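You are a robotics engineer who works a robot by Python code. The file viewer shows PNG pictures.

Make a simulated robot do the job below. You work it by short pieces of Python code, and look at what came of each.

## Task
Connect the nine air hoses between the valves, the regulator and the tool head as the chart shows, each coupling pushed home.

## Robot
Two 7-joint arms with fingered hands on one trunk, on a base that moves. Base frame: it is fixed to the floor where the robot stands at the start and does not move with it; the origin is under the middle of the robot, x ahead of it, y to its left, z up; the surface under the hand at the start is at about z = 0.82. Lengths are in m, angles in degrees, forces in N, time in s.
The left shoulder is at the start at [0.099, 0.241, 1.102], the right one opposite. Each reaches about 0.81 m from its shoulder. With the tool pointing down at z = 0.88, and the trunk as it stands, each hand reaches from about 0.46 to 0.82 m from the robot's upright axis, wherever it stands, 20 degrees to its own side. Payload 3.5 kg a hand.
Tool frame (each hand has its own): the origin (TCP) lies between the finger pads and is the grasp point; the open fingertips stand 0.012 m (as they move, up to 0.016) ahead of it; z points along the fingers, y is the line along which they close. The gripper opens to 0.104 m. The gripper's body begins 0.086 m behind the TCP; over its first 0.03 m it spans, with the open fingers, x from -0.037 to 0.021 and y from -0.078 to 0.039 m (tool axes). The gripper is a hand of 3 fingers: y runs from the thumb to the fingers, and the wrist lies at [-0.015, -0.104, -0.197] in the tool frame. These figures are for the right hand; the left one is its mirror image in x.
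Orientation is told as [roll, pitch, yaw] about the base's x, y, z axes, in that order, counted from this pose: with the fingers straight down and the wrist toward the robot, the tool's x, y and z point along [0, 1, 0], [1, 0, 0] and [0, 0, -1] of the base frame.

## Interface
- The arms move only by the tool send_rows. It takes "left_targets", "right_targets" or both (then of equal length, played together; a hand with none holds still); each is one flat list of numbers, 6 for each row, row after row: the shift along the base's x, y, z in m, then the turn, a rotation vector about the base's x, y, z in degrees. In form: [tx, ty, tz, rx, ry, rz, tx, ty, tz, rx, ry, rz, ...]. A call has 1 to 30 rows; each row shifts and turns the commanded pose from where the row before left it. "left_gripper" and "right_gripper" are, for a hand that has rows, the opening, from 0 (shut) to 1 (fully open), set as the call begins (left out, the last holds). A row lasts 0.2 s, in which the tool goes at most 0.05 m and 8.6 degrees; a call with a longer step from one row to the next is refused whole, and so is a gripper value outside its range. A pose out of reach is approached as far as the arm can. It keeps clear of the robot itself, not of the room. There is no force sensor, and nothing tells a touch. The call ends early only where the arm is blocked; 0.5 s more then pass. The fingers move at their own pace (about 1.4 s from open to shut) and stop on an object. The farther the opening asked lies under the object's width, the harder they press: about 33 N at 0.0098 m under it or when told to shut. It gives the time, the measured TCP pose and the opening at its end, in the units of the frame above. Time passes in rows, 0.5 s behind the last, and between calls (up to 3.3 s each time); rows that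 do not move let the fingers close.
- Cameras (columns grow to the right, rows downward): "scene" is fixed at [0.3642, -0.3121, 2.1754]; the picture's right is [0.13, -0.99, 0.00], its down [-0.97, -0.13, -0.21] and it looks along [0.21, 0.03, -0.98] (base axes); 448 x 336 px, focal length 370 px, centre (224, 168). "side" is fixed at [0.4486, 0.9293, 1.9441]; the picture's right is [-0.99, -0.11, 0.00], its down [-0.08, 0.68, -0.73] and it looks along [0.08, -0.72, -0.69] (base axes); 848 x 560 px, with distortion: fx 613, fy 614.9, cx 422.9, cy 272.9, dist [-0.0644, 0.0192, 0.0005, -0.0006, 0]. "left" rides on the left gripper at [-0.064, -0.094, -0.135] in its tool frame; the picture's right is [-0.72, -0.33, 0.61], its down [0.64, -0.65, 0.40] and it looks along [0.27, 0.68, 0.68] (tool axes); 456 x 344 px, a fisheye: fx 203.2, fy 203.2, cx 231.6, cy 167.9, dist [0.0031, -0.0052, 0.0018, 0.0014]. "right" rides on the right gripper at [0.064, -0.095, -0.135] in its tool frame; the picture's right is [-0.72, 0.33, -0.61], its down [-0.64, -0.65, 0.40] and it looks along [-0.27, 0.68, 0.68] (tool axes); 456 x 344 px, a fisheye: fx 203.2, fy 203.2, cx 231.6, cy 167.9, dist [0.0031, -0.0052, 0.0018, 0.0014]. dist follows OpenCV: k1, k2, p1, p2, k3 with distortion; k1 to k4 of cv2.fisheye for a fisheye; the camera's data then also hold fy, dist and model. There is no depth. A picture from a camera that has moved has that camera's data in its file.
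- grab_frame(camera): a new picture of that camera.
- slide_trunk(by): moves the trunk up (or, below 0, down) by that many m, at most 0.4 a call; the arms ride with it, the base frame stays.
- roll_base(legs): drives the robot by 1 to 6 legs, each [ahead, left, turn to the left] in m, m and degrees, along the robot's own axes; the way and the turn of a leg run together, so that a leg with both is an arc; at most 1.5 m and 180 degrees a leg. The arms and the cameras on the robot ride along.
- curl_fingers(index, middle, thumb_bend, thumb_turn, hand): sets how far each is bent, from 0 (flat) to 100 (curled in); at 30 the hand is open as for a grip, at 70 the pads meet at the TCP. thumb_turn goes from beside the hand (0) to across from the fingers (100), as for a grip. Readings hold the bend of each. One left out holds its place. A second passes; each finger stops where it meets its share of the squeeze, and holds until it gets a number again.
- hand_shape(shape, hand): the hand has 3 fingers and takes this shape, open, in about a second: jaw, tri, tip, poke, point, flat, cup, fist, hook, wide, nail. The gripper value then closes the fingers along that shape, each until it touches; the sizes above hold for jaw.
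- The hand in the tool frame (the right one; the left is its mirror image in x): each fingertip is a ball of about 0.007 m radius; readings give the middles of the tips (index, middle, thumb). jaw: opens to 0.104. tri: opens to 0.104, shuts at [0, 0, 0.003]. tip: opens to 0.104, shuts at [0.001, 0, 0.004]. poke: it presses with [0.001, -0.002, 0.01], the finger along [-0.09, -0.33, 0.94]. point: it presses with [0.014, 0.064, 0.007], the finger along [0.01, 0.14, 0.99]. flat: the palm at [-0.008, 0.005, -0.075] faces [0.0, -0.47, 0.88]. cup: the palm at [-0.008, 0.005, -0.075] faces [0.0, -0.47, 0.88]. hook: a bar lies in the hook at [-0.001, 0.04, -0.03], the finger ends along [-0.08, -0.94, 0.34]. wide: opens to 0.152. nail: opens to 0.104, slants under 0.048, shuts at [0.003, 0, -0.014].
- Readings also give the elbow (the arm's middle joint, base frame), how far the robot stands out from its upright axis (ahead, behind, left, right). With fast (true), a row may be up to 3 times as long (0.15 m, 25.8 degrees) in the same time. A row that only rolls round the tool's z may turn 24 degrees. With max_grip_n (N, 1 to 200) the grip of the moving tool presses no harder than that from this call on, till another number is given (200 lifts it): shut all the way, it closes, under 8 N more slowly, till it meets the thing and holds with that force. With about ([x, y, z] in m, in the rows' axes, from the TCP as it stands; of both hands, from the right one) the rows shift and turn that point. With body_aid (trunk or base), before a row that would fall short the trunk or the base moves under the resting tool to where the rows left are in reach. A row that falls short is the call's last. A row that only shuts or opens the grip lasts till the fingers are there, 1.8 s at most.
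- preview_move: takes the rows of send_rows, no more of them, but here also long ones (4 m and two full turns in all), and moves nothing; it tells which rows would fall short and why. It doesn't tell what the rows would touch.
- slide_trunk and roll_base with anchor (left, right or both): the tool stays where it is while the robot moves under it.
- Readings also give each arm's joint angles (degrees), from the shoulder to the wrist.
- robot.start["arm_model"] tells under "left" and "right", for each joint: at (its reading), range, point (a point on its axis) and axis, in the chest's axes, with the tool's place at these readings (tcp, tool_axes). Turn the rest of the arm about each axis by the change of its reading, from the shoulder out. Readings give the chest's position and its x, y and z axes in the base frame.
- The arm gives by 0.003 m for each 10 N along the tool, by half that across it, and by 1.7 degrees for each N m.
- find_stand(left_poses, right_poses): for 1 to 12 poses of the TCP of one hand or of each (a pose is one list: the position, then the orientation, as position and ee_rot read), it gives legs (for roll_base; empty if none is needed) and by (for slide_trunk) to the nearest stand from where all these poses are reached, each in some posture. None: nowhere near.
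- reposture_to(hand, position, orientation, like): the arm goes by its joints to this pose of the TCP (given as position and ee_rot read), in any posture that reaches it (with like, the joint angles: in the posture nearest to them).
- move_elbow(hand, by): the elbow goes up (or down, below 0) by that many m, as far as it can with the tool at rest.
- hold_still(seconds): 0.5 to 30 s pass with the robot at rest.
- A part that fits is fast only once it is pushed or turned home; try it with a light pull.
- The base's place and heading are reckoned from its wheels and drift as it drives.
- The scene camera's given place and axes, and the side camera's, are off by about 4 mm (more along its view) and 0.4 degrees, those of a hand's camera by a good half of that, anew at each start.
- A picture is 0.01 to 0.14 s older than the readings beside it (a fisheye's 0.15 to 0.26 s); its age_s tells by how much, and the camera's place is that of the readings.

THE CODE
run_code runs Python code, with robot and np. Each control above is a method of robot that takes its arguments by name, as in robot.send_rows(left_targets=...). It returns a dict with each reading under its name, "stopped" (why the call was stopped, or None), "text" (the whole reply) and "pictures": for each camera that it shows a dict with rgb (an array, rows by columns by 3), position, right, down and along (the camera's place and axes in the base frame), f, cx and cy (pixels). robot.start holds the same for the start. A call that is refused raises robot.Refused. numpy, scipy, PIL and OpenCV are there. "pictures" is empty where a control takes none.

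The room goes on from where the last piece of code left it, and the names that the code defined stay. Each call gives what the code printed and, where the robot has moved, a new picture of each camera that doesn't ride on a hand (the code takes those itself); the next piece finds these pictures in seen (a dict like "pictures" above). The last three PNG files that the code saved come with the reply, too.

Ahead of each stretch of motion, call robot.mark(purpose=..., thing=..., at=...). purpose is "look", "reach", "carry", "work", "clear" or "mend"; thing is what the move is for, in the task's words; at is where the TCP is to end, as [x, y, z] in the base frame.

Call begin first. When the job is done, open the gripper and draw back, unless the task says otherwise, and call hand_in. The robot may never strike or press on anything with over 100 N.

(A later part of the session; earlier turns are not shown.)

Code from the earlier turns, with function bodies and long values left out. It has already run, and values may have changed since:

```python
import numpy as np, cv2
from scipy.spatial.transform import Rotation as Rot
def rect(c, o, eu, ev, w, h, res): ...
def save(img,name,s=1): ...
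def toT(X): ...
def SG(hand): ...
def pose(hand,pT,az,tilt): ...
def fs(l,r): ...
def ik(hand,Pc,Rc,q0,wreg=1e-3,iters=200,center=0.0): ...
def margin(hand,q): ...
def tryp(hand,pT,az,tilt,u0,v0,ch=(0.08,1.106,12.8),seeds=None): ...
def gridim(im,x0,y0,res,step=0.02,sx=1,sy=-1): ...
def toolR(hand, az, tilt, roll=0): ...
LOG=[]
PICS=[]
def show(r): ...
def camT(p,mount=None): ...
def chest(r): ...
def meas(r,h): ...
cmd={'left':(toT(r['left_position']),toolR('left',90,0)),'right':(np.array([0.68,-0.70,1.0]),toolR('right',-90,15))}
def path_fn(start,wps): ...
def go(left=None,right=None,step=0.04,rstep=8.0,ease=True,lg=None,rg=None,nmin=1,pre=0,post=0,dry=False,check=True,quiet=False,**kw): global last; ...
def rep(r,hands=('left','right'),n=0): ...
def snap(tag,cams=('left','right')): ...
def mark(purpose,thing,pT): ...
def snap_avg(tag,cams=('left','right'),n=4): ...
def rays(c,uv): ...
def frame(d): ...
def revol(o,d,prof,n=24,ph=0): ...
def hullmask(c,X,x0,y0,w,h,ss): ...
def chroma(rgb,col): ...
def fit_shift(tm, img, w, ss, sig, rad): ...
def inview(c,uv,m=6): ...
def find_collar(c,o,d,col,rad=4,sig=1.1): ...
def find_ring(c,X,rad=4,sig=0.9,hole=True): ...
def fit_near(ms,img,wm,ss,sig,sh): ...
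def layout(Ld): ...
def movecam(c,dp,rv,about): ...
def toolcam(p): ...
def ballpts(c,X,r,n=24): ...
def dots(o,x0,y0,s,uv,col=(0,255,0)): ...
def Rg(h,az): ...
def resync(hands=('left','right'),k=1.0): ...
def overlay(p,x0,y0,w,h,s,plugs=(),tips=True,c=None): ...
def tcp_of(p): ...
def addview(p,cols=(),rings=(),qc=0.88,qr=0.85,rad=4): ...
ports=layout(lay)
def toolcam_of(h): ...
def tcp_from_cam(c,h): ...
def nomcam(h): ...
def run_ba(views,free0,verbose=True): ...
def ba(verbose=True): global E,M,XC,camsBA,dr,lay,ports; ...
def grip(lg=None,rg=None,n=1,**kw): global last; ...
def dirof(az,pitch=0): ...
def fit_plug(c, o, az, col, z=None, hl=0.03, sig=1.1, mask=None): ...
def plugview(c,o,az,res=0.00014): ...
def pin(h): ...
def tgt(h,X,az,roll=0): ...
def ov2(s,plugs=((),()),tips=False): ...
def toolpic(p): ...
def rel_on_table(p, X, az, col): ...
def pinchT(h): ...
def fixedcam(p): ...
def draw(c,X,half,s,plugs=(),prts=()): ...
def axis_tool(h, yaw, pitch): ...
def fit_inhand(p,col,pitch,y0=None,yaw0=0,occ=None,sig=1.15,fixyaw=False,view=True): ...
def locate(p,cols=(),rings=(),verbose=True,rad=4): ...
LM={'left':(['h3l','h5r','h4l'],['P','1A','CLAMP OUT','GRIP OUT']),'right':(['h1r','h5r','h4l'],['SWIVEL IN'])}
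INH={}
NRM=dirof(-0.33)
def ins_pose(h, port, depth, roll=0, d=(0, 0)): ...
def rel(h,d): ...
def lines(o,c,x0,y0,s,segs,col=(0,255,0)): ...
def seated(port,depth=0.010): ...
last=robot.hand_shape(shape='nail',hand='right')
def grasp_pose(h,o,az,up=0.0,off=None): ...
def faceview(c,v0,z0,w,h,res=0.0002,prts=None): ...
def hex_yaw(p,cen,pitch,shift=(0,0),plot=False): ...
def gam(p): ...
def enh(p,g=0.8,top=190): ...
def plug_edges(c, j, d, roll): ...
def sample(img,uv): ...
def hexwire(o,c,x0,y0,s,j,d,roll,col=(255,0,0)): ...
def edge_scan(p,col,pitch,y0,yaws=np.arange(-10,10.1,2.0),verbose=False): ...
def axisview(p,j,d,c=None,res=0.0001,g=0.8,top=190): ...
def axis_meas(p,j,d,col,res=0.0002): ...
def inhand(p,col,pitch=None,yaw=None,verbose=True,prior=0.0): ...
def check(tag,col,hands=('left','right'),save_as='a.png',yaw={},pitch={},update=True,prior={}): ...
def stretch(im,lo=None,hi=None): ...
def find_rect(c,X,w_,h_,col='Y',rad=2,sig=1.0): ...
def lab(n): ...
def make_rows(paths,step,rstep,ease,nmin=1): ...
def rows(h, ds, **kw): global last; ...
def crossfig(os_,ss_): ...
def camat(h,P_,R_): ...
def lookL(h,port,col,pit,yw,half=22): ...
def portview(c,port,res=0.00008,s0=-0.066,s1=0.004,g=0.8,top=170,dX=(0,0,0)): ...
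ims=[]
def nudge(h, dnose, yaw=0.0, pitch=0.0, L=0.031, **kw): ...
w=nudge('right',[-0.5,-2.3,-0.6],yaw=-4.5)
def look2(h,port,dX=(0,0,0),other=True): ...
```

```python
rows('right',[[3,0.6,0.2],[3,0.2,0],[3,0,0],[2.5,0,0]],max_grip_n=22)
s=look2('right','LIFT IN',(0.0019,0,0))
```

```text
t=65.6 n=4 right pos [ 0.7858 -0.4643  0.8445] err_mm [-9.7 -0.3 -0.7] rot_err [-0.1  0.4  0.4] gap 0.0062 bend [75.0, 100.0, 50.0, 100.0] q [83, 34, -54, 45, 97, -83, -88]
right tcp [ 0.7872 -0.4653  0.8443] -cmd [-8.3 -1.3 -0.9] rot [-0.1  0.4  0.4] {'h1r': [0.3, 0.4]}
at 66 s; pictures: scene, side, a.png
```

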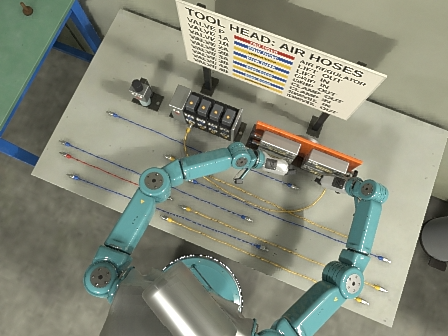

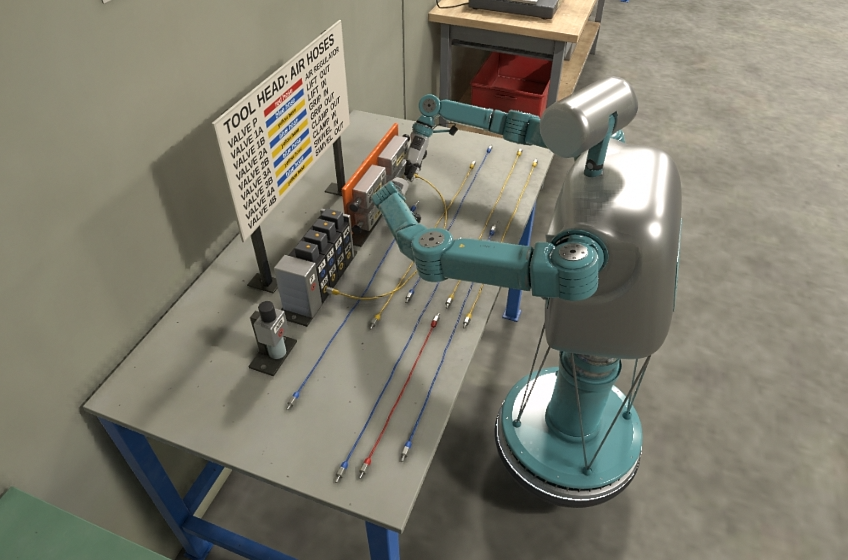

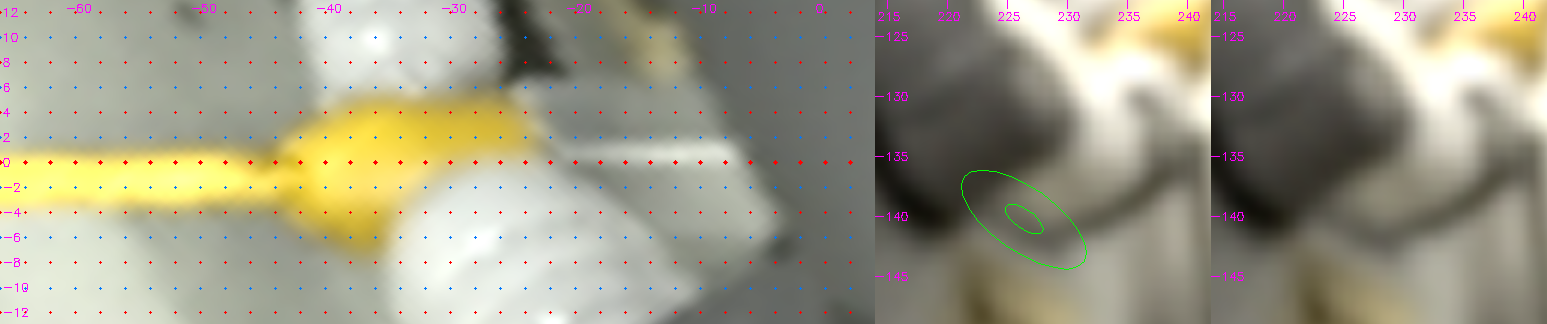

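```python
cL,PL,RL=locate(s['left'],*LM['left']); cR,PR,RR=locate(s['right'],*LM['right'])
X=ports['LIFT IN']
a=draw(enh(cL,0.7,170),X+[-0.015,0,0.02],45,9,[seated('LIFT IN',0.0119)],[X])
b=draw(enh(cR,0.8,170),X+[-0.01,0,0],81,5,[seated('LIFT IN',0.0119)],[X])
save(np.hstack([a,b]),'a.png')
ims=[]
for k in (95,len(PICS)-3,len(PICS)-1):
    p=PICS[k]; c=locate(p,['h1r'],[],verbose=False)[0]; ims.append(faceview(c,-0.46,0.91,0.09,0.09,res=0.00016))
save(np.hstack(ims),'b.png')
print(last['text'])
```

```text
left tcp [ 0.776  -0.2984  0.8609] -cmd [-4.   1.6  0.9] rot [ 0.1 -0.1  0.3] {'h1r': [0.0, -0.1], 'CLAMP OUT': [0.6, 0.0]}
right tcp [ 0.7872 -0.4653  0.8443] -cmd [-8.3 -1.3 -0.9] rot [-0.1  0.4  0.4] {'h1r': [0.3, 0.4]}
time_s: 65.6
left_position: [0.6792, -0.4808, 0.8629]
left_ee_rot: [15.1, -19.9, -99.1]
left_finger_gap: 0.0259
left_shape: nail
left_bend: [71.0, 93.0, 50.0, 100.0]
left_fingertips: [[-0.0019, 0.0202, -0.0132], [0.0096, -0.0037, -0.0474], [-0.0025, -0.0212, -0.0149]]
left_joint angles: [92.0, 4.0, -89.9, 55.0, 115.0, -30.5, -56.5]
left_elbow: [0.5309, -0.0745, 1.044]
right_position: [0.6467, -0.6441, 0.8445]
right_ee_rot: [-9.6, 0.0, 73.8]
right_finger_gap: 0.0062
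right_shape: nail
right_bend: [75.0, 100.0, 50.0, 100.0]
right_fingertips: [[0.0032, 0.0096, -0.0144], [-0.0072, -0.003, -0.0595], [0.0043, -0.0114, -0.0153]]
right_joint angles: [83.2, 34.4, -54.1, 45.3, 97.4, -82.8, -87.6]
right_elbow: [0.3319, -0.6683, 1.0295]
right joints allow a turn about the tool's z of: [210.0, -10.0]
trunk travel left (down, up): [-0.2, 0.554]
robot x, y, heading: [0.0888, -0.2036, -14.2]
stands out: [0.679, 0.24, 0.302, 0.468]
chest position: [0.164, -0.22, 1.1054]
chest axes: [[0.9452, -0.2417, -0.2195], [0.2477, 0.9688, -0.0003], [0.2127, -0.0541, 0.9756]]
at 66 s; pictures: a.png, b.png
```

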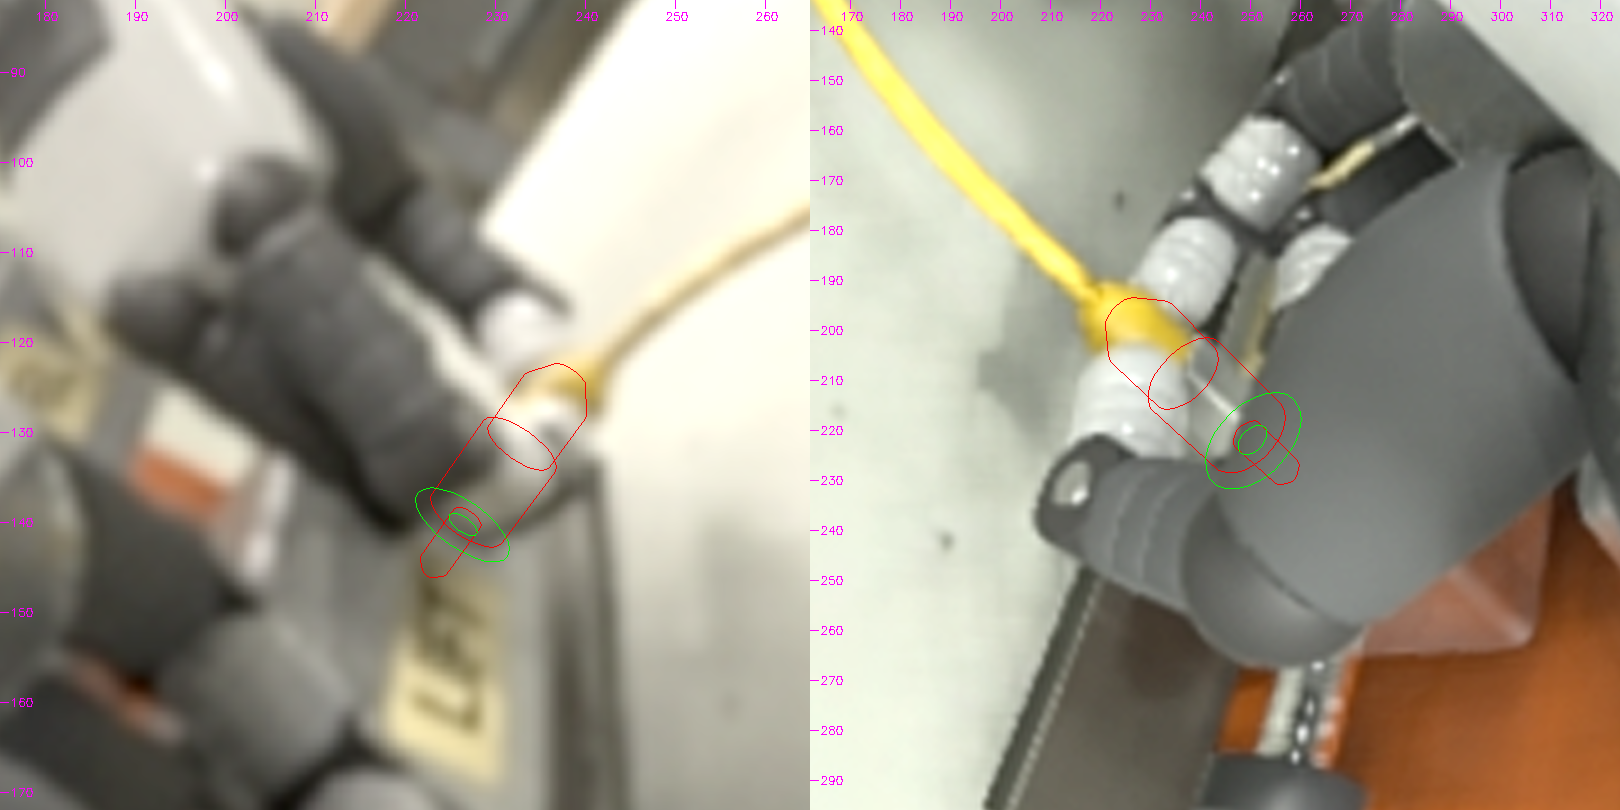

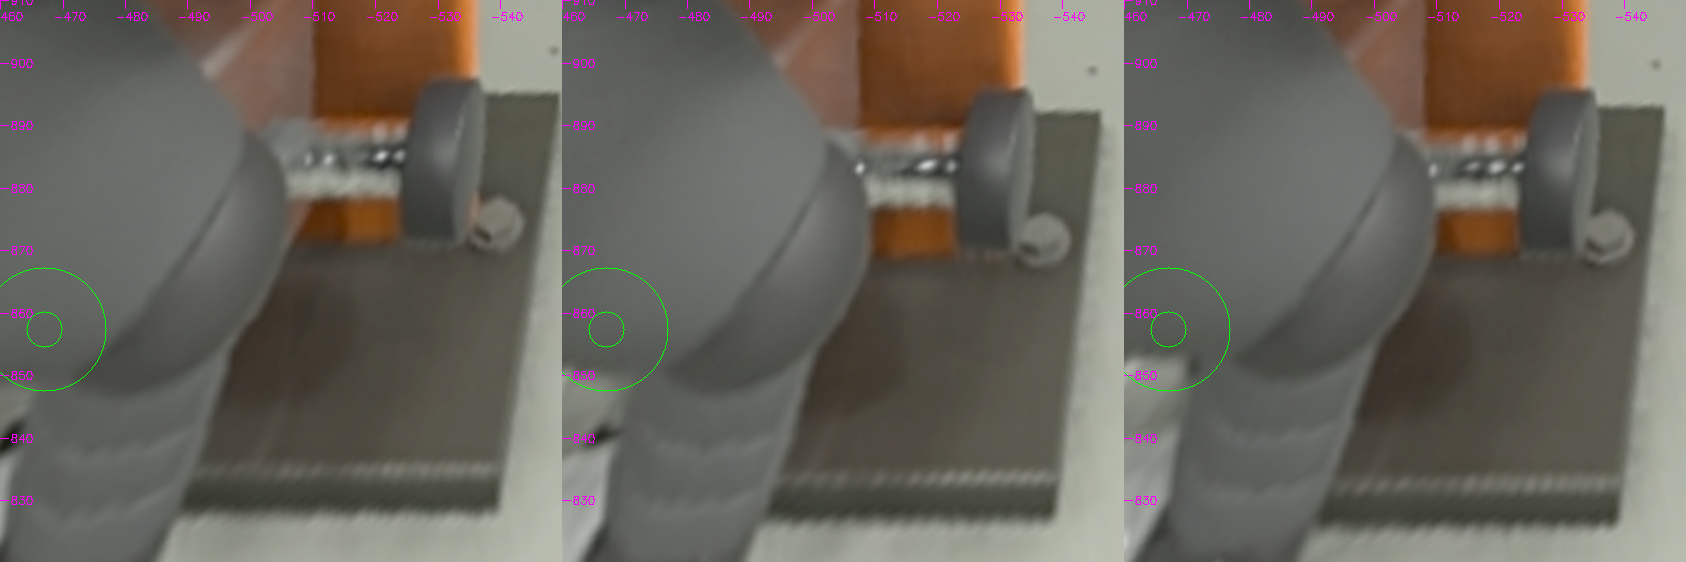

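```python
ims=[]
for k in (33,36,39,42,45,48,51):
    p=PICS[k]; c=locate(p,['h3l','h5r','h4l'],['P','1A','2B'],verbose=False)[0]; im,e=portview(c,'1B'); ims.append(im); print(k,p['tag'],toT(p['read']['left_position']))
p=PICS[-1]; c=locate(p,['h1r'],[],verbose=False)[0]; ims.append(portview(c,'LIFT IN',dX=(0.0019,0,0))[0][:, :])
save(np.vstack([np.hstack(ims[i:i+2]) for i in(0,2,4,6)]),'a.png')
for c_,r_ in LOG:
    if 25<r_['time_s']<42: print(r_['time_s'],c_['left'][0],toT(r_['left_position']))
```

```text
33 3mm before [0.78   0.0775 0.8489]
36 5mm in [0.7871 0.0782 0.8485]
39 8mm in [0.7915 0.078  0.8475]
42 13mm in [0.7933 0.077  0.848 ]
45 push more [0.7954 0.0785 0.8483]
48 pull [0.7928 0.0785 0.8478]
51 clear 1B [0.7537 0.0822 0.8922]
26.1 [0.7156 0.0148 0.8351] [0.7148 0.0145 0.8376]
29.5 [0.7672 0.0784 0.848 ] [0.7644 0.0776 0.8506]
31.0 [0.7816 0.0779 0.8456] [0.78   0.0775 0.8489]
32.3 [0.7896 0.0783 0.8453] [0.7871 0.0782 0.8485]
33.7 [0.7926 0.0777 0.8456] [0.7915 0.078  0.8475]
34.6 [0.7986 0.0773 0.8458] [0.7933 0.077  0.848 ]
35.7 [0.8006 0.0773 0.8458] [0.7954 0.0785 0.8483]
36.6 [0.7906 0.0773 0.8458] [0.7928 0.0785 0.8478]
37.4 [0.7946 0.0781 0.8458] [0.793  0.0772 0.8485]
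39.0 [0.7546 0.0831 0.8908] [0.7537 0.0822 0.8922]
41.7 [0.7546 0.0831 0.8908] [0.7536 0.082  0.8922]
at 66 s; pictures: a.png
```

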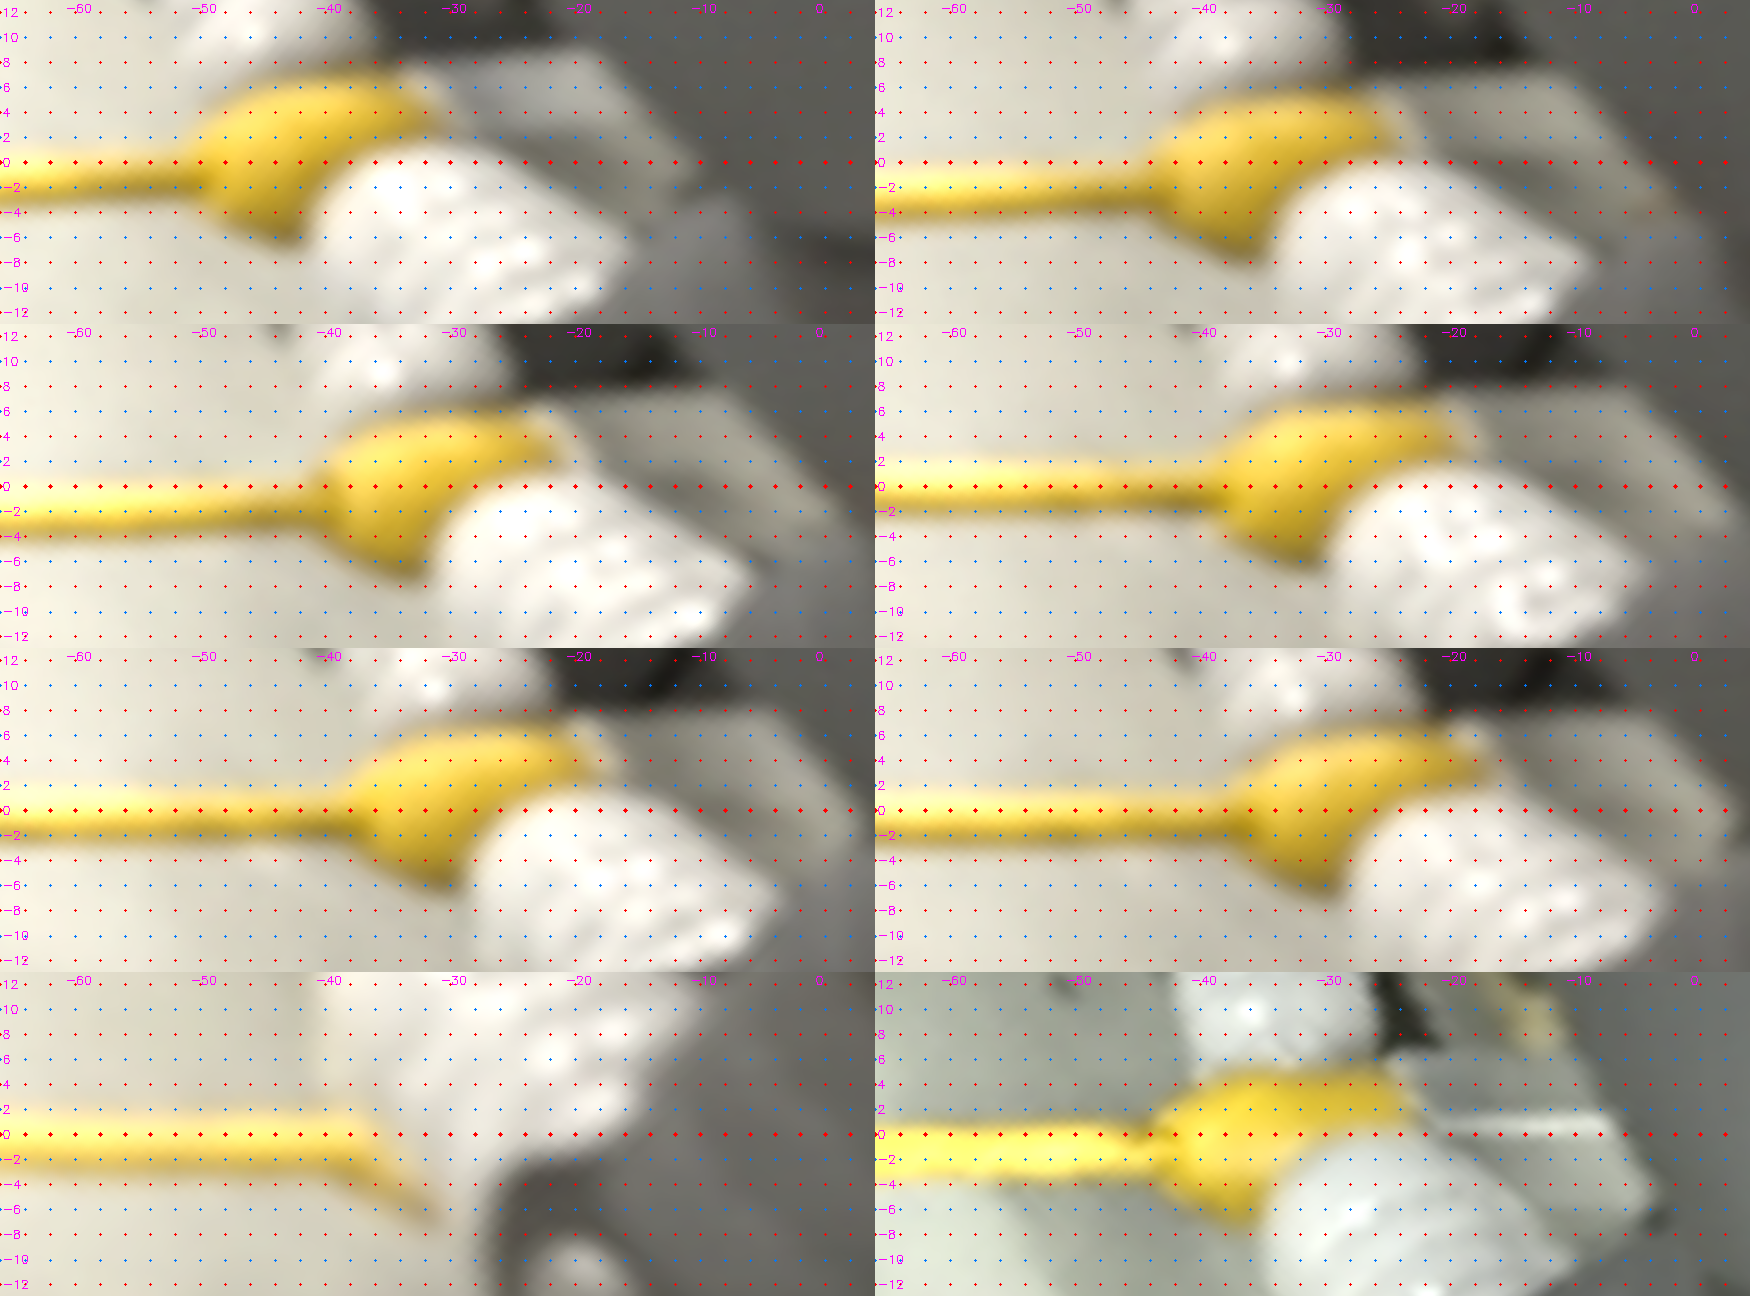

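```python
def pivot(h,dtilt,d=(0,0,0),pt=(0.003,-0.001,-0.013)):
    p,R_=cmd[h]; n=R_@(np.array(pt)*[SG(h)*-1 if False else (1 if h=='right' else -1),1,1]); Q=Rot.from_euler('y',-dtilt,degrees=True).as_matrix()
    return (p+n+np.array(d)*0.001-Q@n,Q@R_)
p,R_=cmd['right']; w0=(p+[-0.0075,0,0],R_); w1=pivot('right',7,(-7.5,0,0))
print(np.degrees(np.arcsin(w1[1][0,2])),w1[0]-p)
go(right=[w0,w1],nmin=4,max_grip_n=9,step=0.005,rstep=3)
s=look2('right','LIFT IN',(0.0019,0,0))
```

```text
17.00196133559979 [-0.006   0.      0.0007]
t=67.5 n=7 right pos [ 0.7867 -0.4653  0.8466] err_mm [-2.8 -1.3  0.6] rot_err [-0.  -0.   0.3] gap 0.0072 bend [74.0, 100.0, 50.0, 100.0] q [79, 42, -55, 60, 99, -74, -86]
right tcp [ 0.7878 -0.4659  0.8455] -cmd [-1.6 -2.  -0.5] rot [-0.1  0.   0.3] {'h1r': [0.1, 0.1]}
at 68 s; pictures: scene, side, a.png
```

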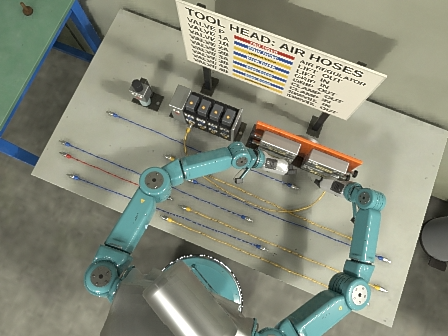

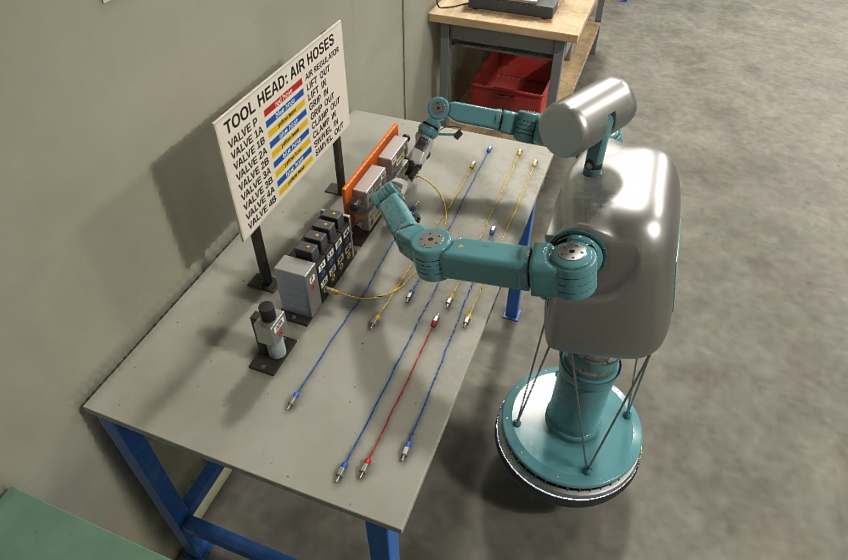

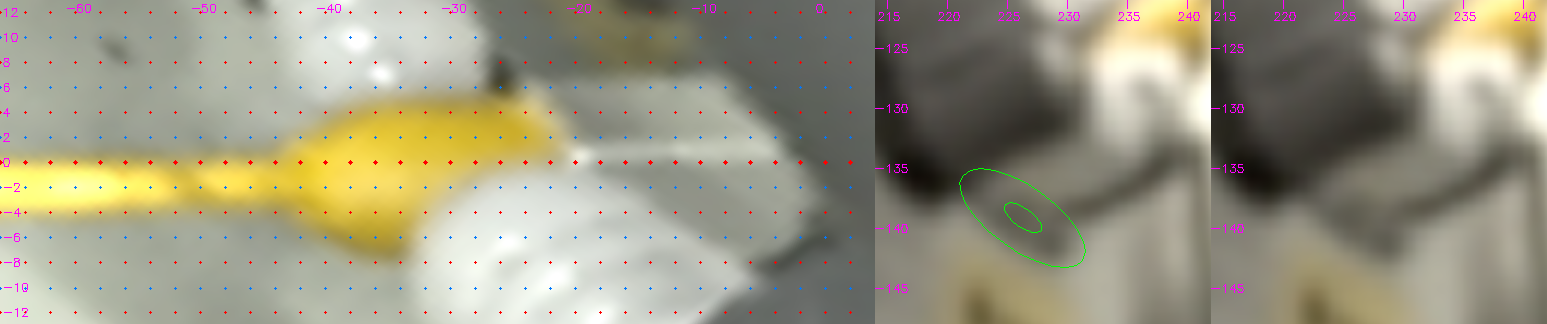

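```python
rows('right',[[2.5,0.5,0.3],[2.5,0,0],[2,0,0]],max_grip_n=22)
s=look2('right','LIFT IN',(0.0019,0,0))
```

```text
t=68.4 n=3 right pos [ 0.7888 -0.4654  0.8459] err_mm [-7.7 -1.9 -0.4] rot_err [-0.1  0.4  0.6] gap 0.0068 bend [75.0, 100.0, 50.0, 100.0] q [79, 41, -55, 58, 99, -75, -86]
right tcp [ 0.7882 -0.4651  0.8451] -cmd [-8.3 -1.7 -1.2] rot [-0.1  0.4  0.6] {'h1r': [-0.1, 0.2]}
at 68 s; pictures: scene, side, a.png
```

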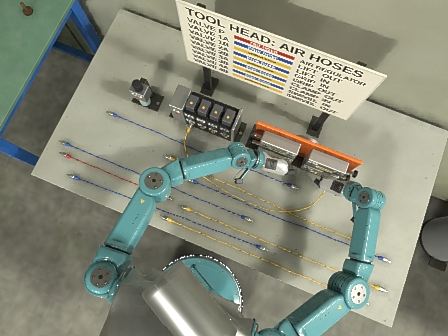

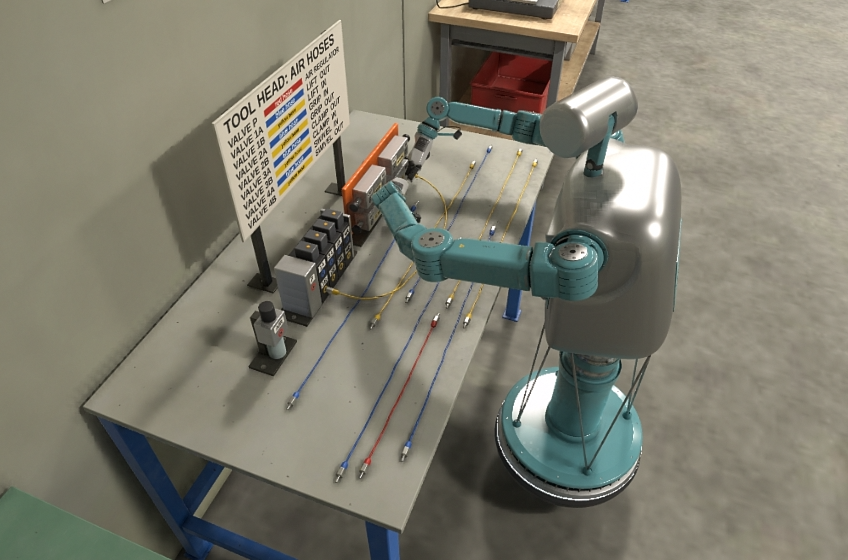

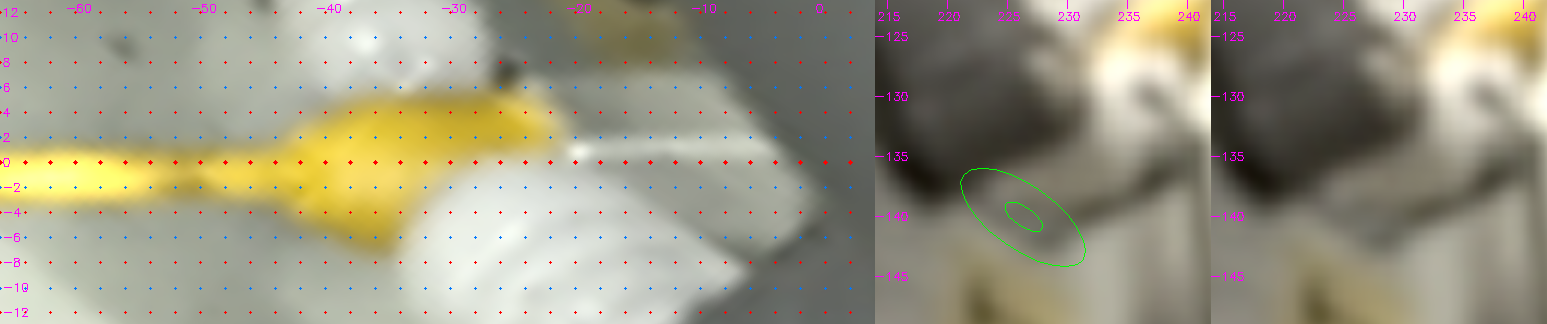

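```python
rows('right',[[-4,0,0],[-4,-0.4,0],[-2.5,0,0]])
s=look2('right','LIFT IN',(0.0019,0,0))
```

```text
t=69.4 n=3 right pos [ 0.7862 -0.4659  0.8465] err_mm [ 0.3 -2.1  0.2] rot_err [-0.  -0.3  0. ] gap 0.0052 bend [75.0, 100.0, 50.0, 100.0] q [78, 42, -54, 61, 99, -74, -85]
right tcp [ 0.7867 -0.4666  0.8461] -cmd [ 0.7 -2.7 -0.1] rot [ 0.  -0.2  0. ] {'h1r': [0.0, 0.2]}
at 69 s; pictures: scene, side, a.png
```

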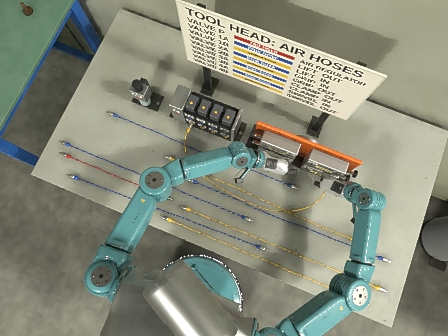

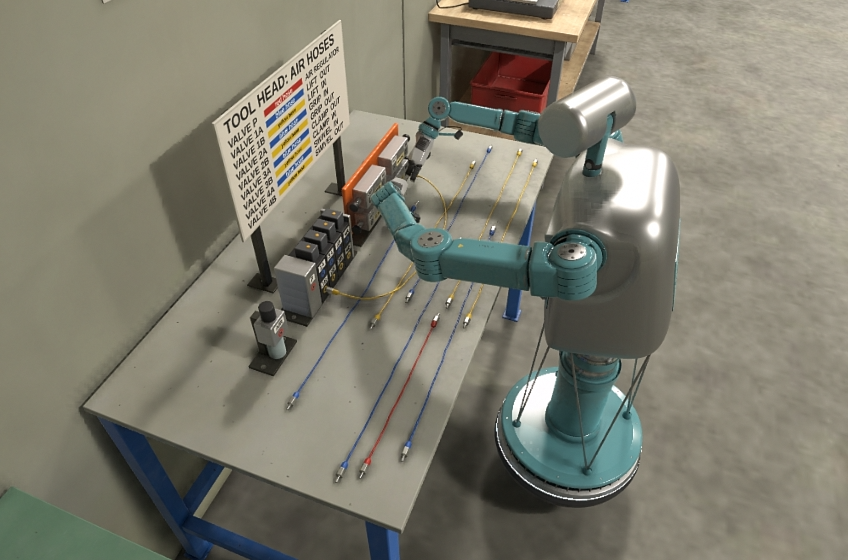

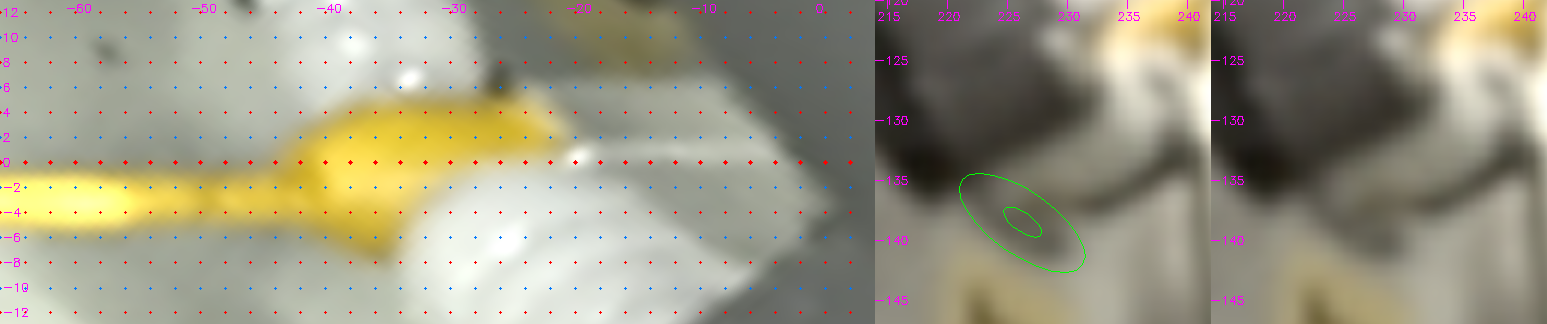

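```python
rows('right',[[-1.5,-0.6,0],[-1.2,0,0]])
s=look2('right','LIFT IN',(0.0019,0,0))
```

```text
t=70.3 n=2 right pos [ 0.7838 -0.4664  0.846 ] err_mm [ 0.5 -1.9 -0.3] rot_err [-0.  -0.2  0.1] gap 0.0053 bend [75.0, 100.0, 50.0, 100.0] q [78, 43, -54, 62, 99, -74, -85]
right tcp [ 0.7844 -0.4664  0.845 ] -cmd [ 1.2 -1.9 -1.3] rot [-0.  -0.1  0.1] {'h1r': [0.2, 0.4]}
at 70 s; pictures: scene, side, a.png
```

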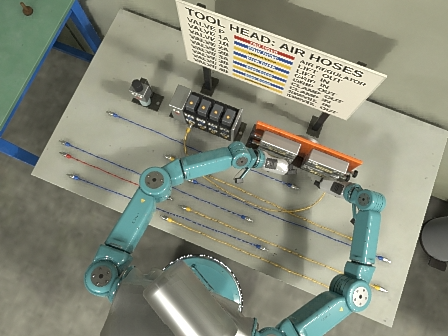

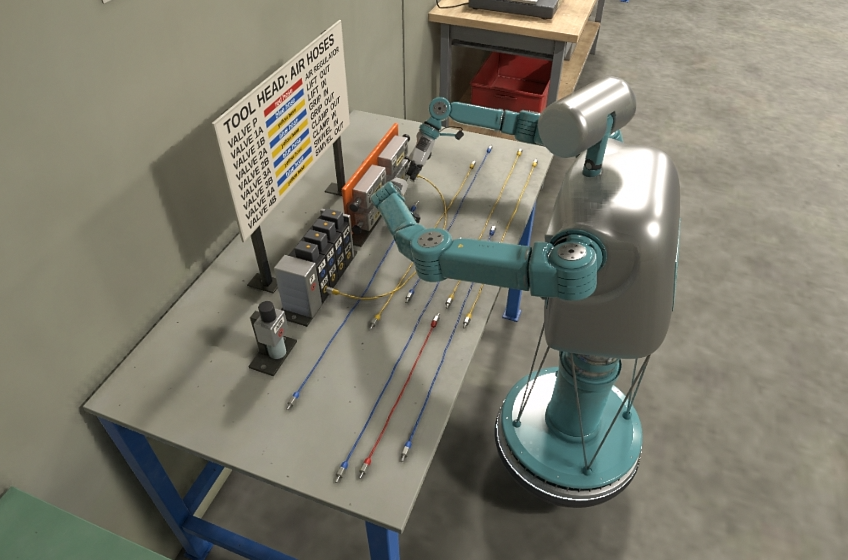

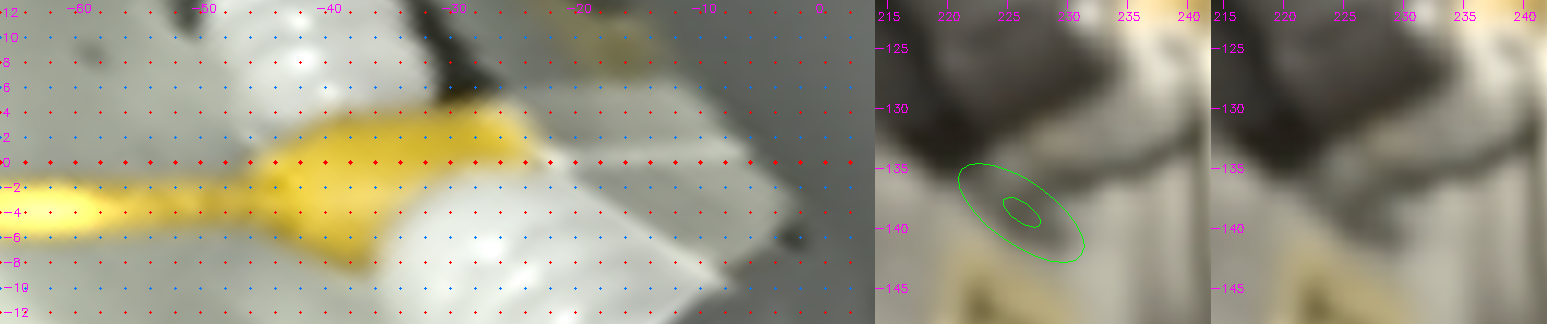

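```python
ims=[]; ims2=[]
for k in (-10,-8,-6,-4,-2):
    p=PICS[k]; assert p['name']=='left'
    c=locate(p,*LM['left'],verbose=False)[0]; ims.append(portview(c,'LIFT IN',s0=-0.08,res=0.0001,top=230,g=1.0)[0])
    p=PICS[k+1]; c=locate(p,*LM['right'],verbose=False)[0]; ims2.append(portview(c,'LIFT IN',s0=-0.08,res=0.0001,dX=(0.0019,0,0))[0])
print(portview(locate(PICS[-2],*LM['left'],verbose=False)[0],'LIFT IN')[1])
save(np.hstack([np.vstack(ims),np.vstack(ims2)]),'a.png')
```

```text
[-0.0015 -0.2557  0.9668]
at 70 s; pictures: a.png
```

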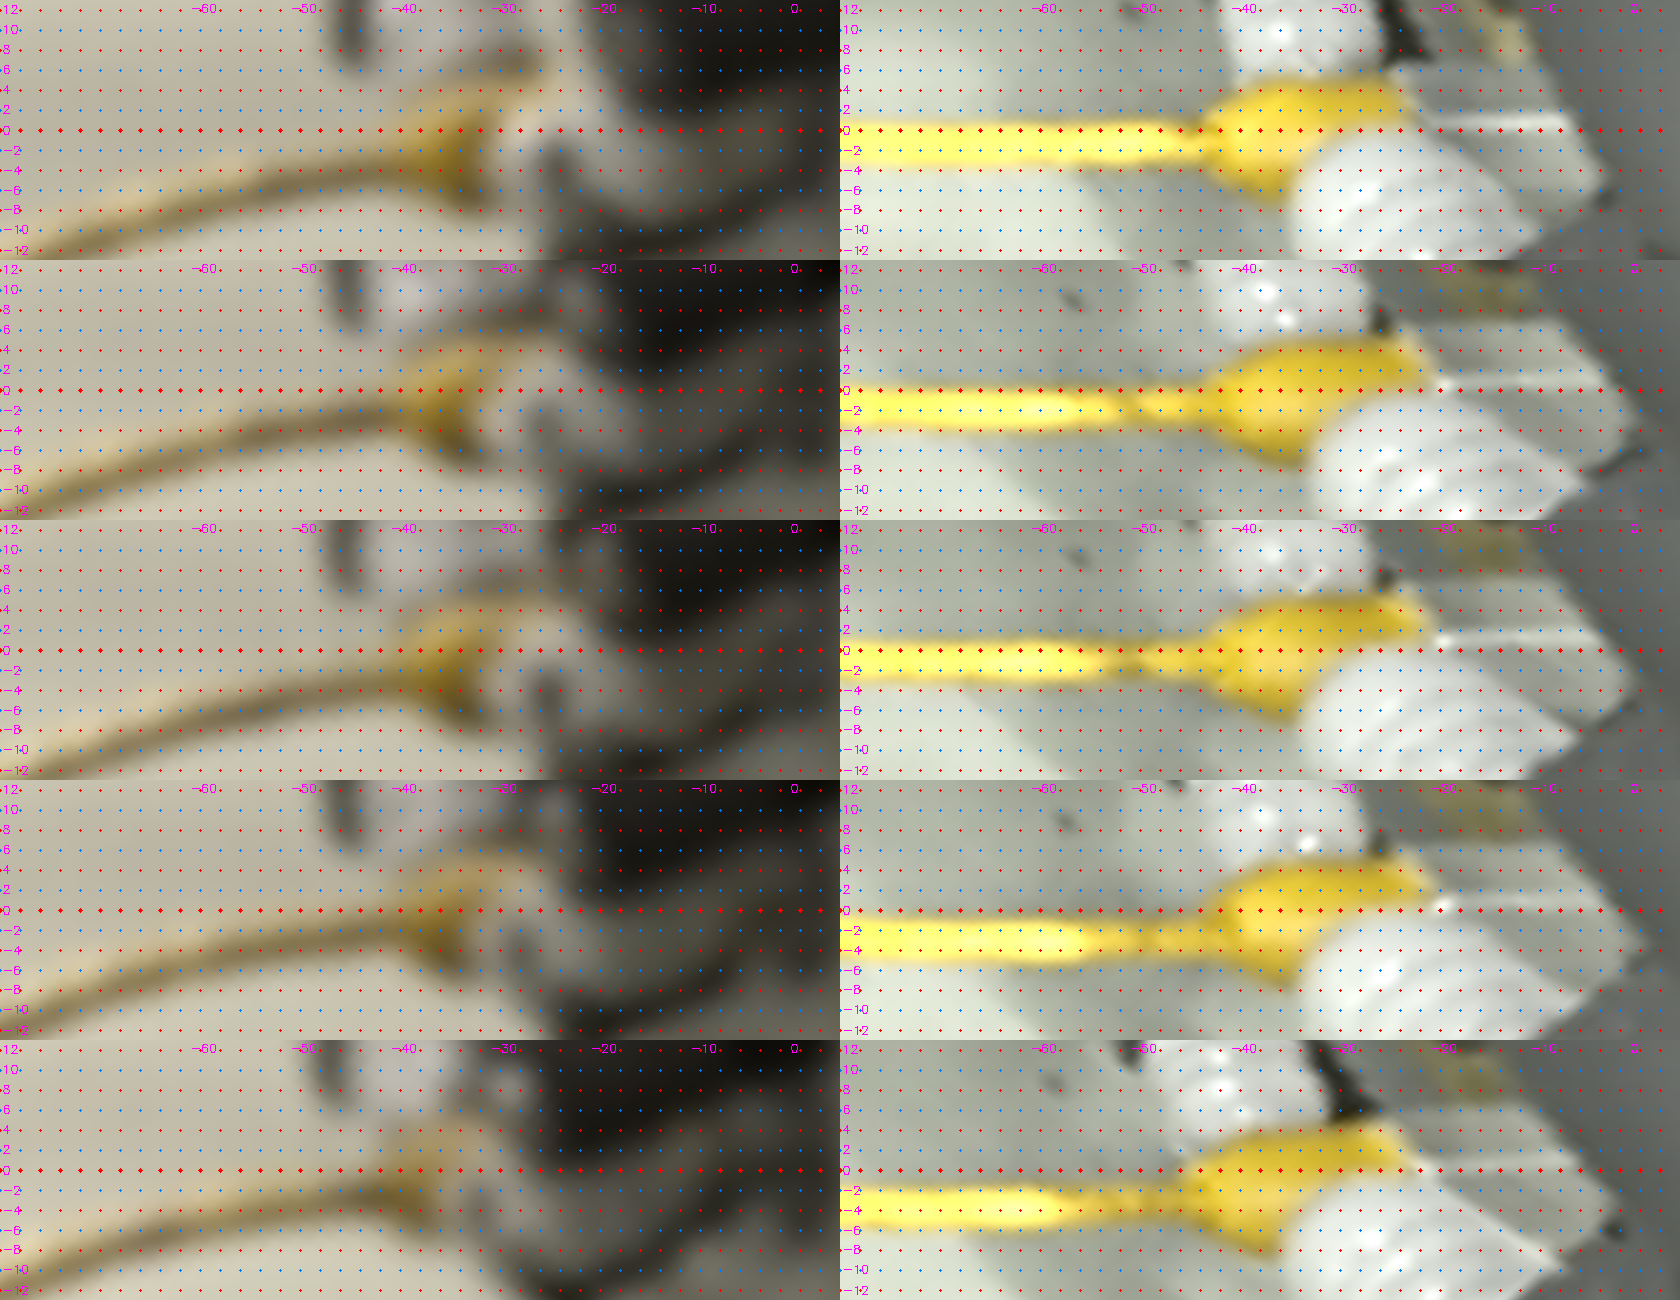

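```python
rows('right',[[1.5,0.3,1.4],[1.5,0.3,1.4],[2,0,0],[2,0,0],[2,0,0]],max_grip_n=16)
def look3(h,port,dX=(0,0,0),other=True):
    oh='left' if h=='right' else 'right'
    s=snap_avg('chk',('left','right') if other else (h,),n=8)
    c,P_,R_=locate(s[h],*LM[h]); im,e=portview(c,port,s0=-0.08,res=0.0001,dX=dX)
    if other:
        cO,_,_=locate(s[oh],*LM[oh],verbose=False); im=np.hstack([portview(cO,port,s0=-0.08,res=0.0001,top=230,g=1.0)[0],im])
    save(im,'a.png'); return s
s=look3('right','LIFT IN',(0.0019,0,0))
```

```text
t=71.5 n=5 right pos [ 0.7874 -0.4642  0.8469] err_mm [-4.8 -0.3 -2.2] rot_err [0.  0.3 0.5] gap 0.0064 bend [74.0, 100.0, 50.0, 100.0] q [79, 41, -54, 59, 99, -75, -86]
right tcp [ 0.7879 -0.4642  0.8464] -cmd [-4.3 -0.3 -2.7] rot [-0.1  0.3  0.5] {'h1r': [0.1, 0.1]}
at 72 s; pictures: scene, side, a.png
```

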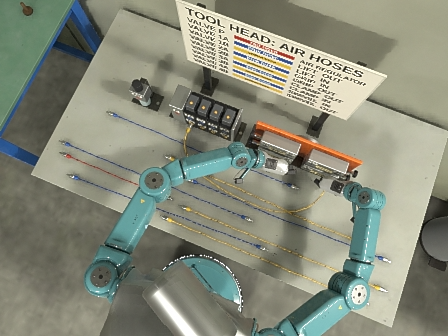

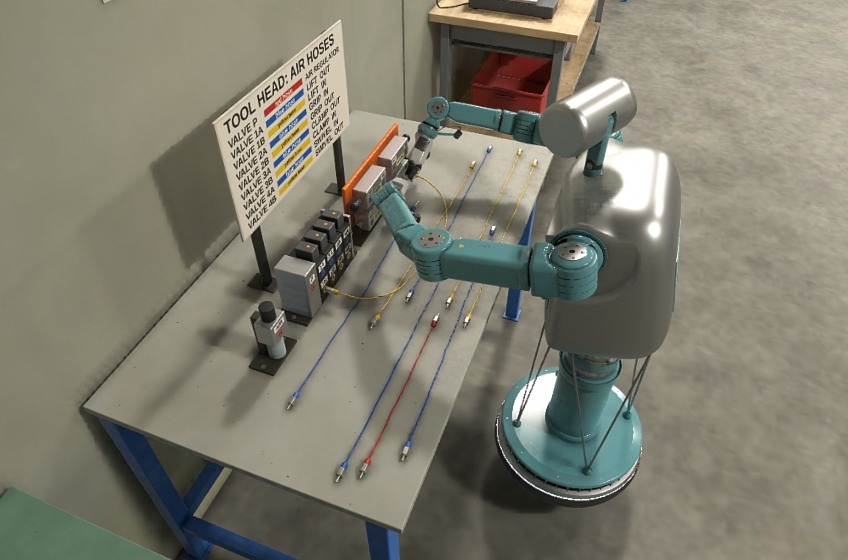

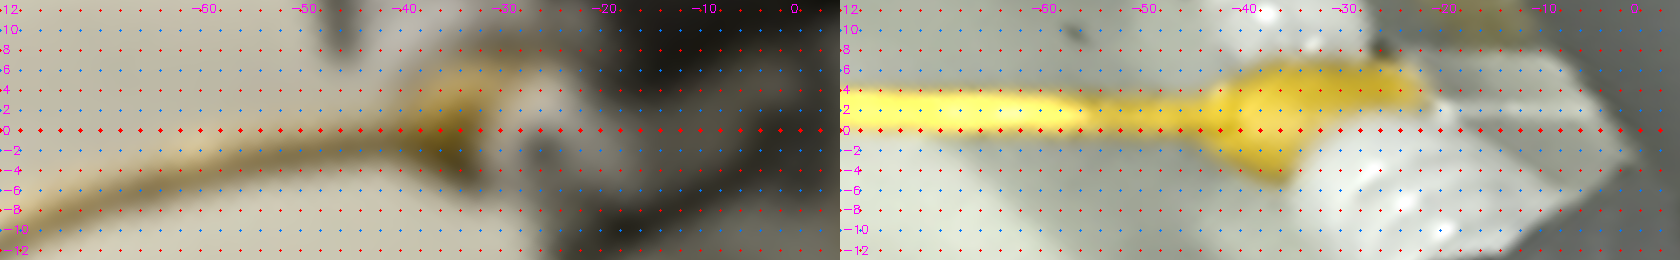

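```python
p,R_=cmd['right']; w0=(p+[-0.0038,-0.0005,-0.0008],R_); w1=pivot('right',11,(-3.8,-0.7,-1.0),pt=(0.0035,-0.001,-0.0125))
print(np.degrees(np.arcsin(w1[1][0,2])),w1[0]-p)
go(right=[w0,w1],nmin=4,max_grip_n=7,step=0.005,rstep=4)
s=look3('right','LIFT IN',(0.0019,0,0))
cL,PL,RL=locate(s['left'],*LM['left'],verbose=False); X=ports['LIFT IN']
save(draw(enh(cL,0.7,170),X+[-0.015,0,0.02],36,9,[],[X]),'b.png')
```

```text
28.001803135666407 [-0.0018 -0.0007  0.0005]
t=73.0 n=5 right pos [ 0.7883 -0.4645  0.8487] err_mm [-2.1  0.1 -0.9] rot_err [-0.   0.1  0.3] gap 0.0066 bend [74.0, 100.0, 50.0, 100.0] q [72, 48, -51, 73, 97, -63, -86]
right tcp [ 0.7883 -0.4655  0.849 ] -cmd [-2.1 -0.9 -0.6] rot [0.  0.1 0.3] {'h1r': [-0.2, -0.0]}
at 73 s; pictures: scene, side, a.png, b.png
```

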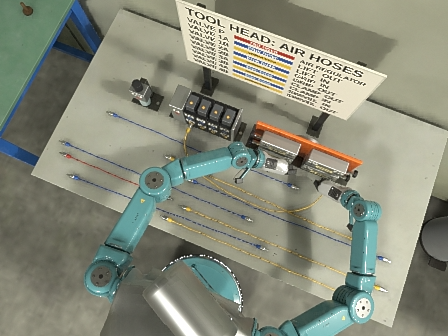

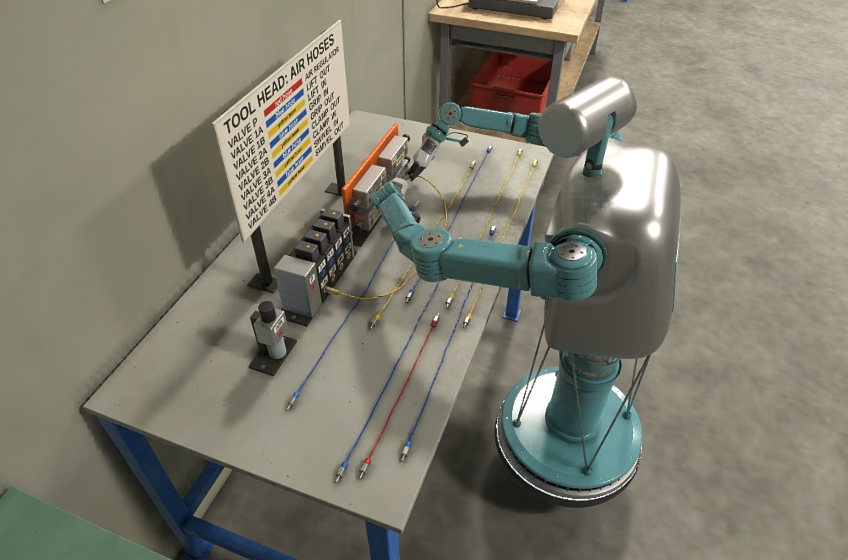

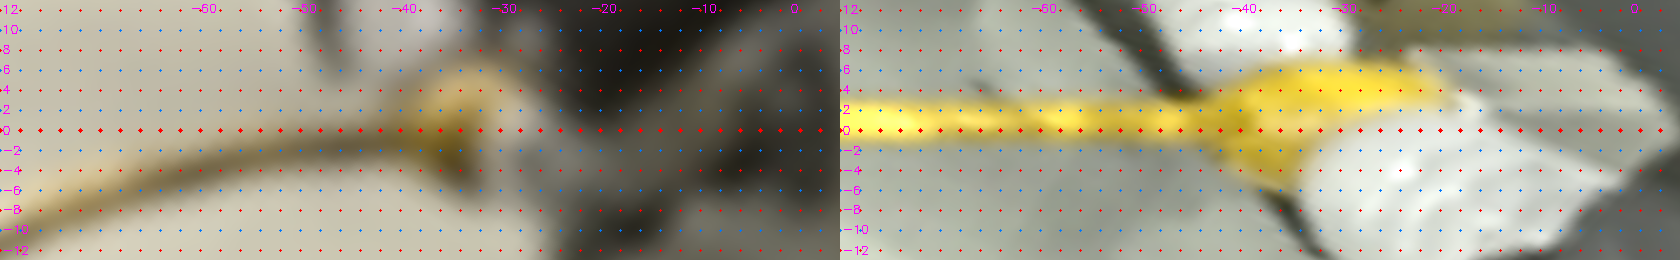

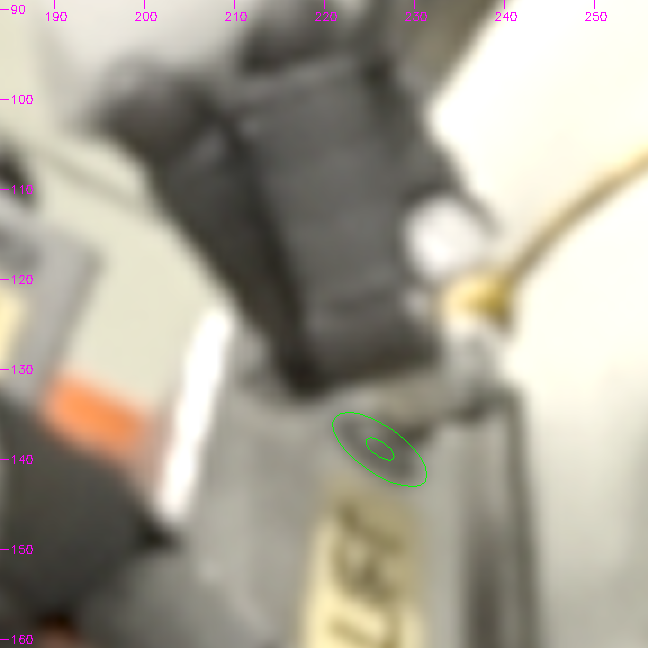

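```python
rows('right',[[2,-0.3,0],[2,0,0],[2,0,0]],max_grip_n=20)
s=look3('right','LIFT IN',(0.0019,0,0))
```

```text
t=73.9 n=3 right pos [ 0.7897 -0.4645  0.8492] err_mm [-6.7  0.3 -0.4] rot_err [0.1 0.3 0.4] gap 0.0072 bend [74.0, 100.0, 50.0, 100.0] q [72, 47, -51, 72, 97, -64, -87]
right tcp [ 0.7903 -0.465   0.8484] -cmd [-6.2 -0.1 -1.2] rot [0.  0.4 0.5] {'h1r': [-0.1, -0.1]}
at 74 s; pictures: scene, side, a.png
```

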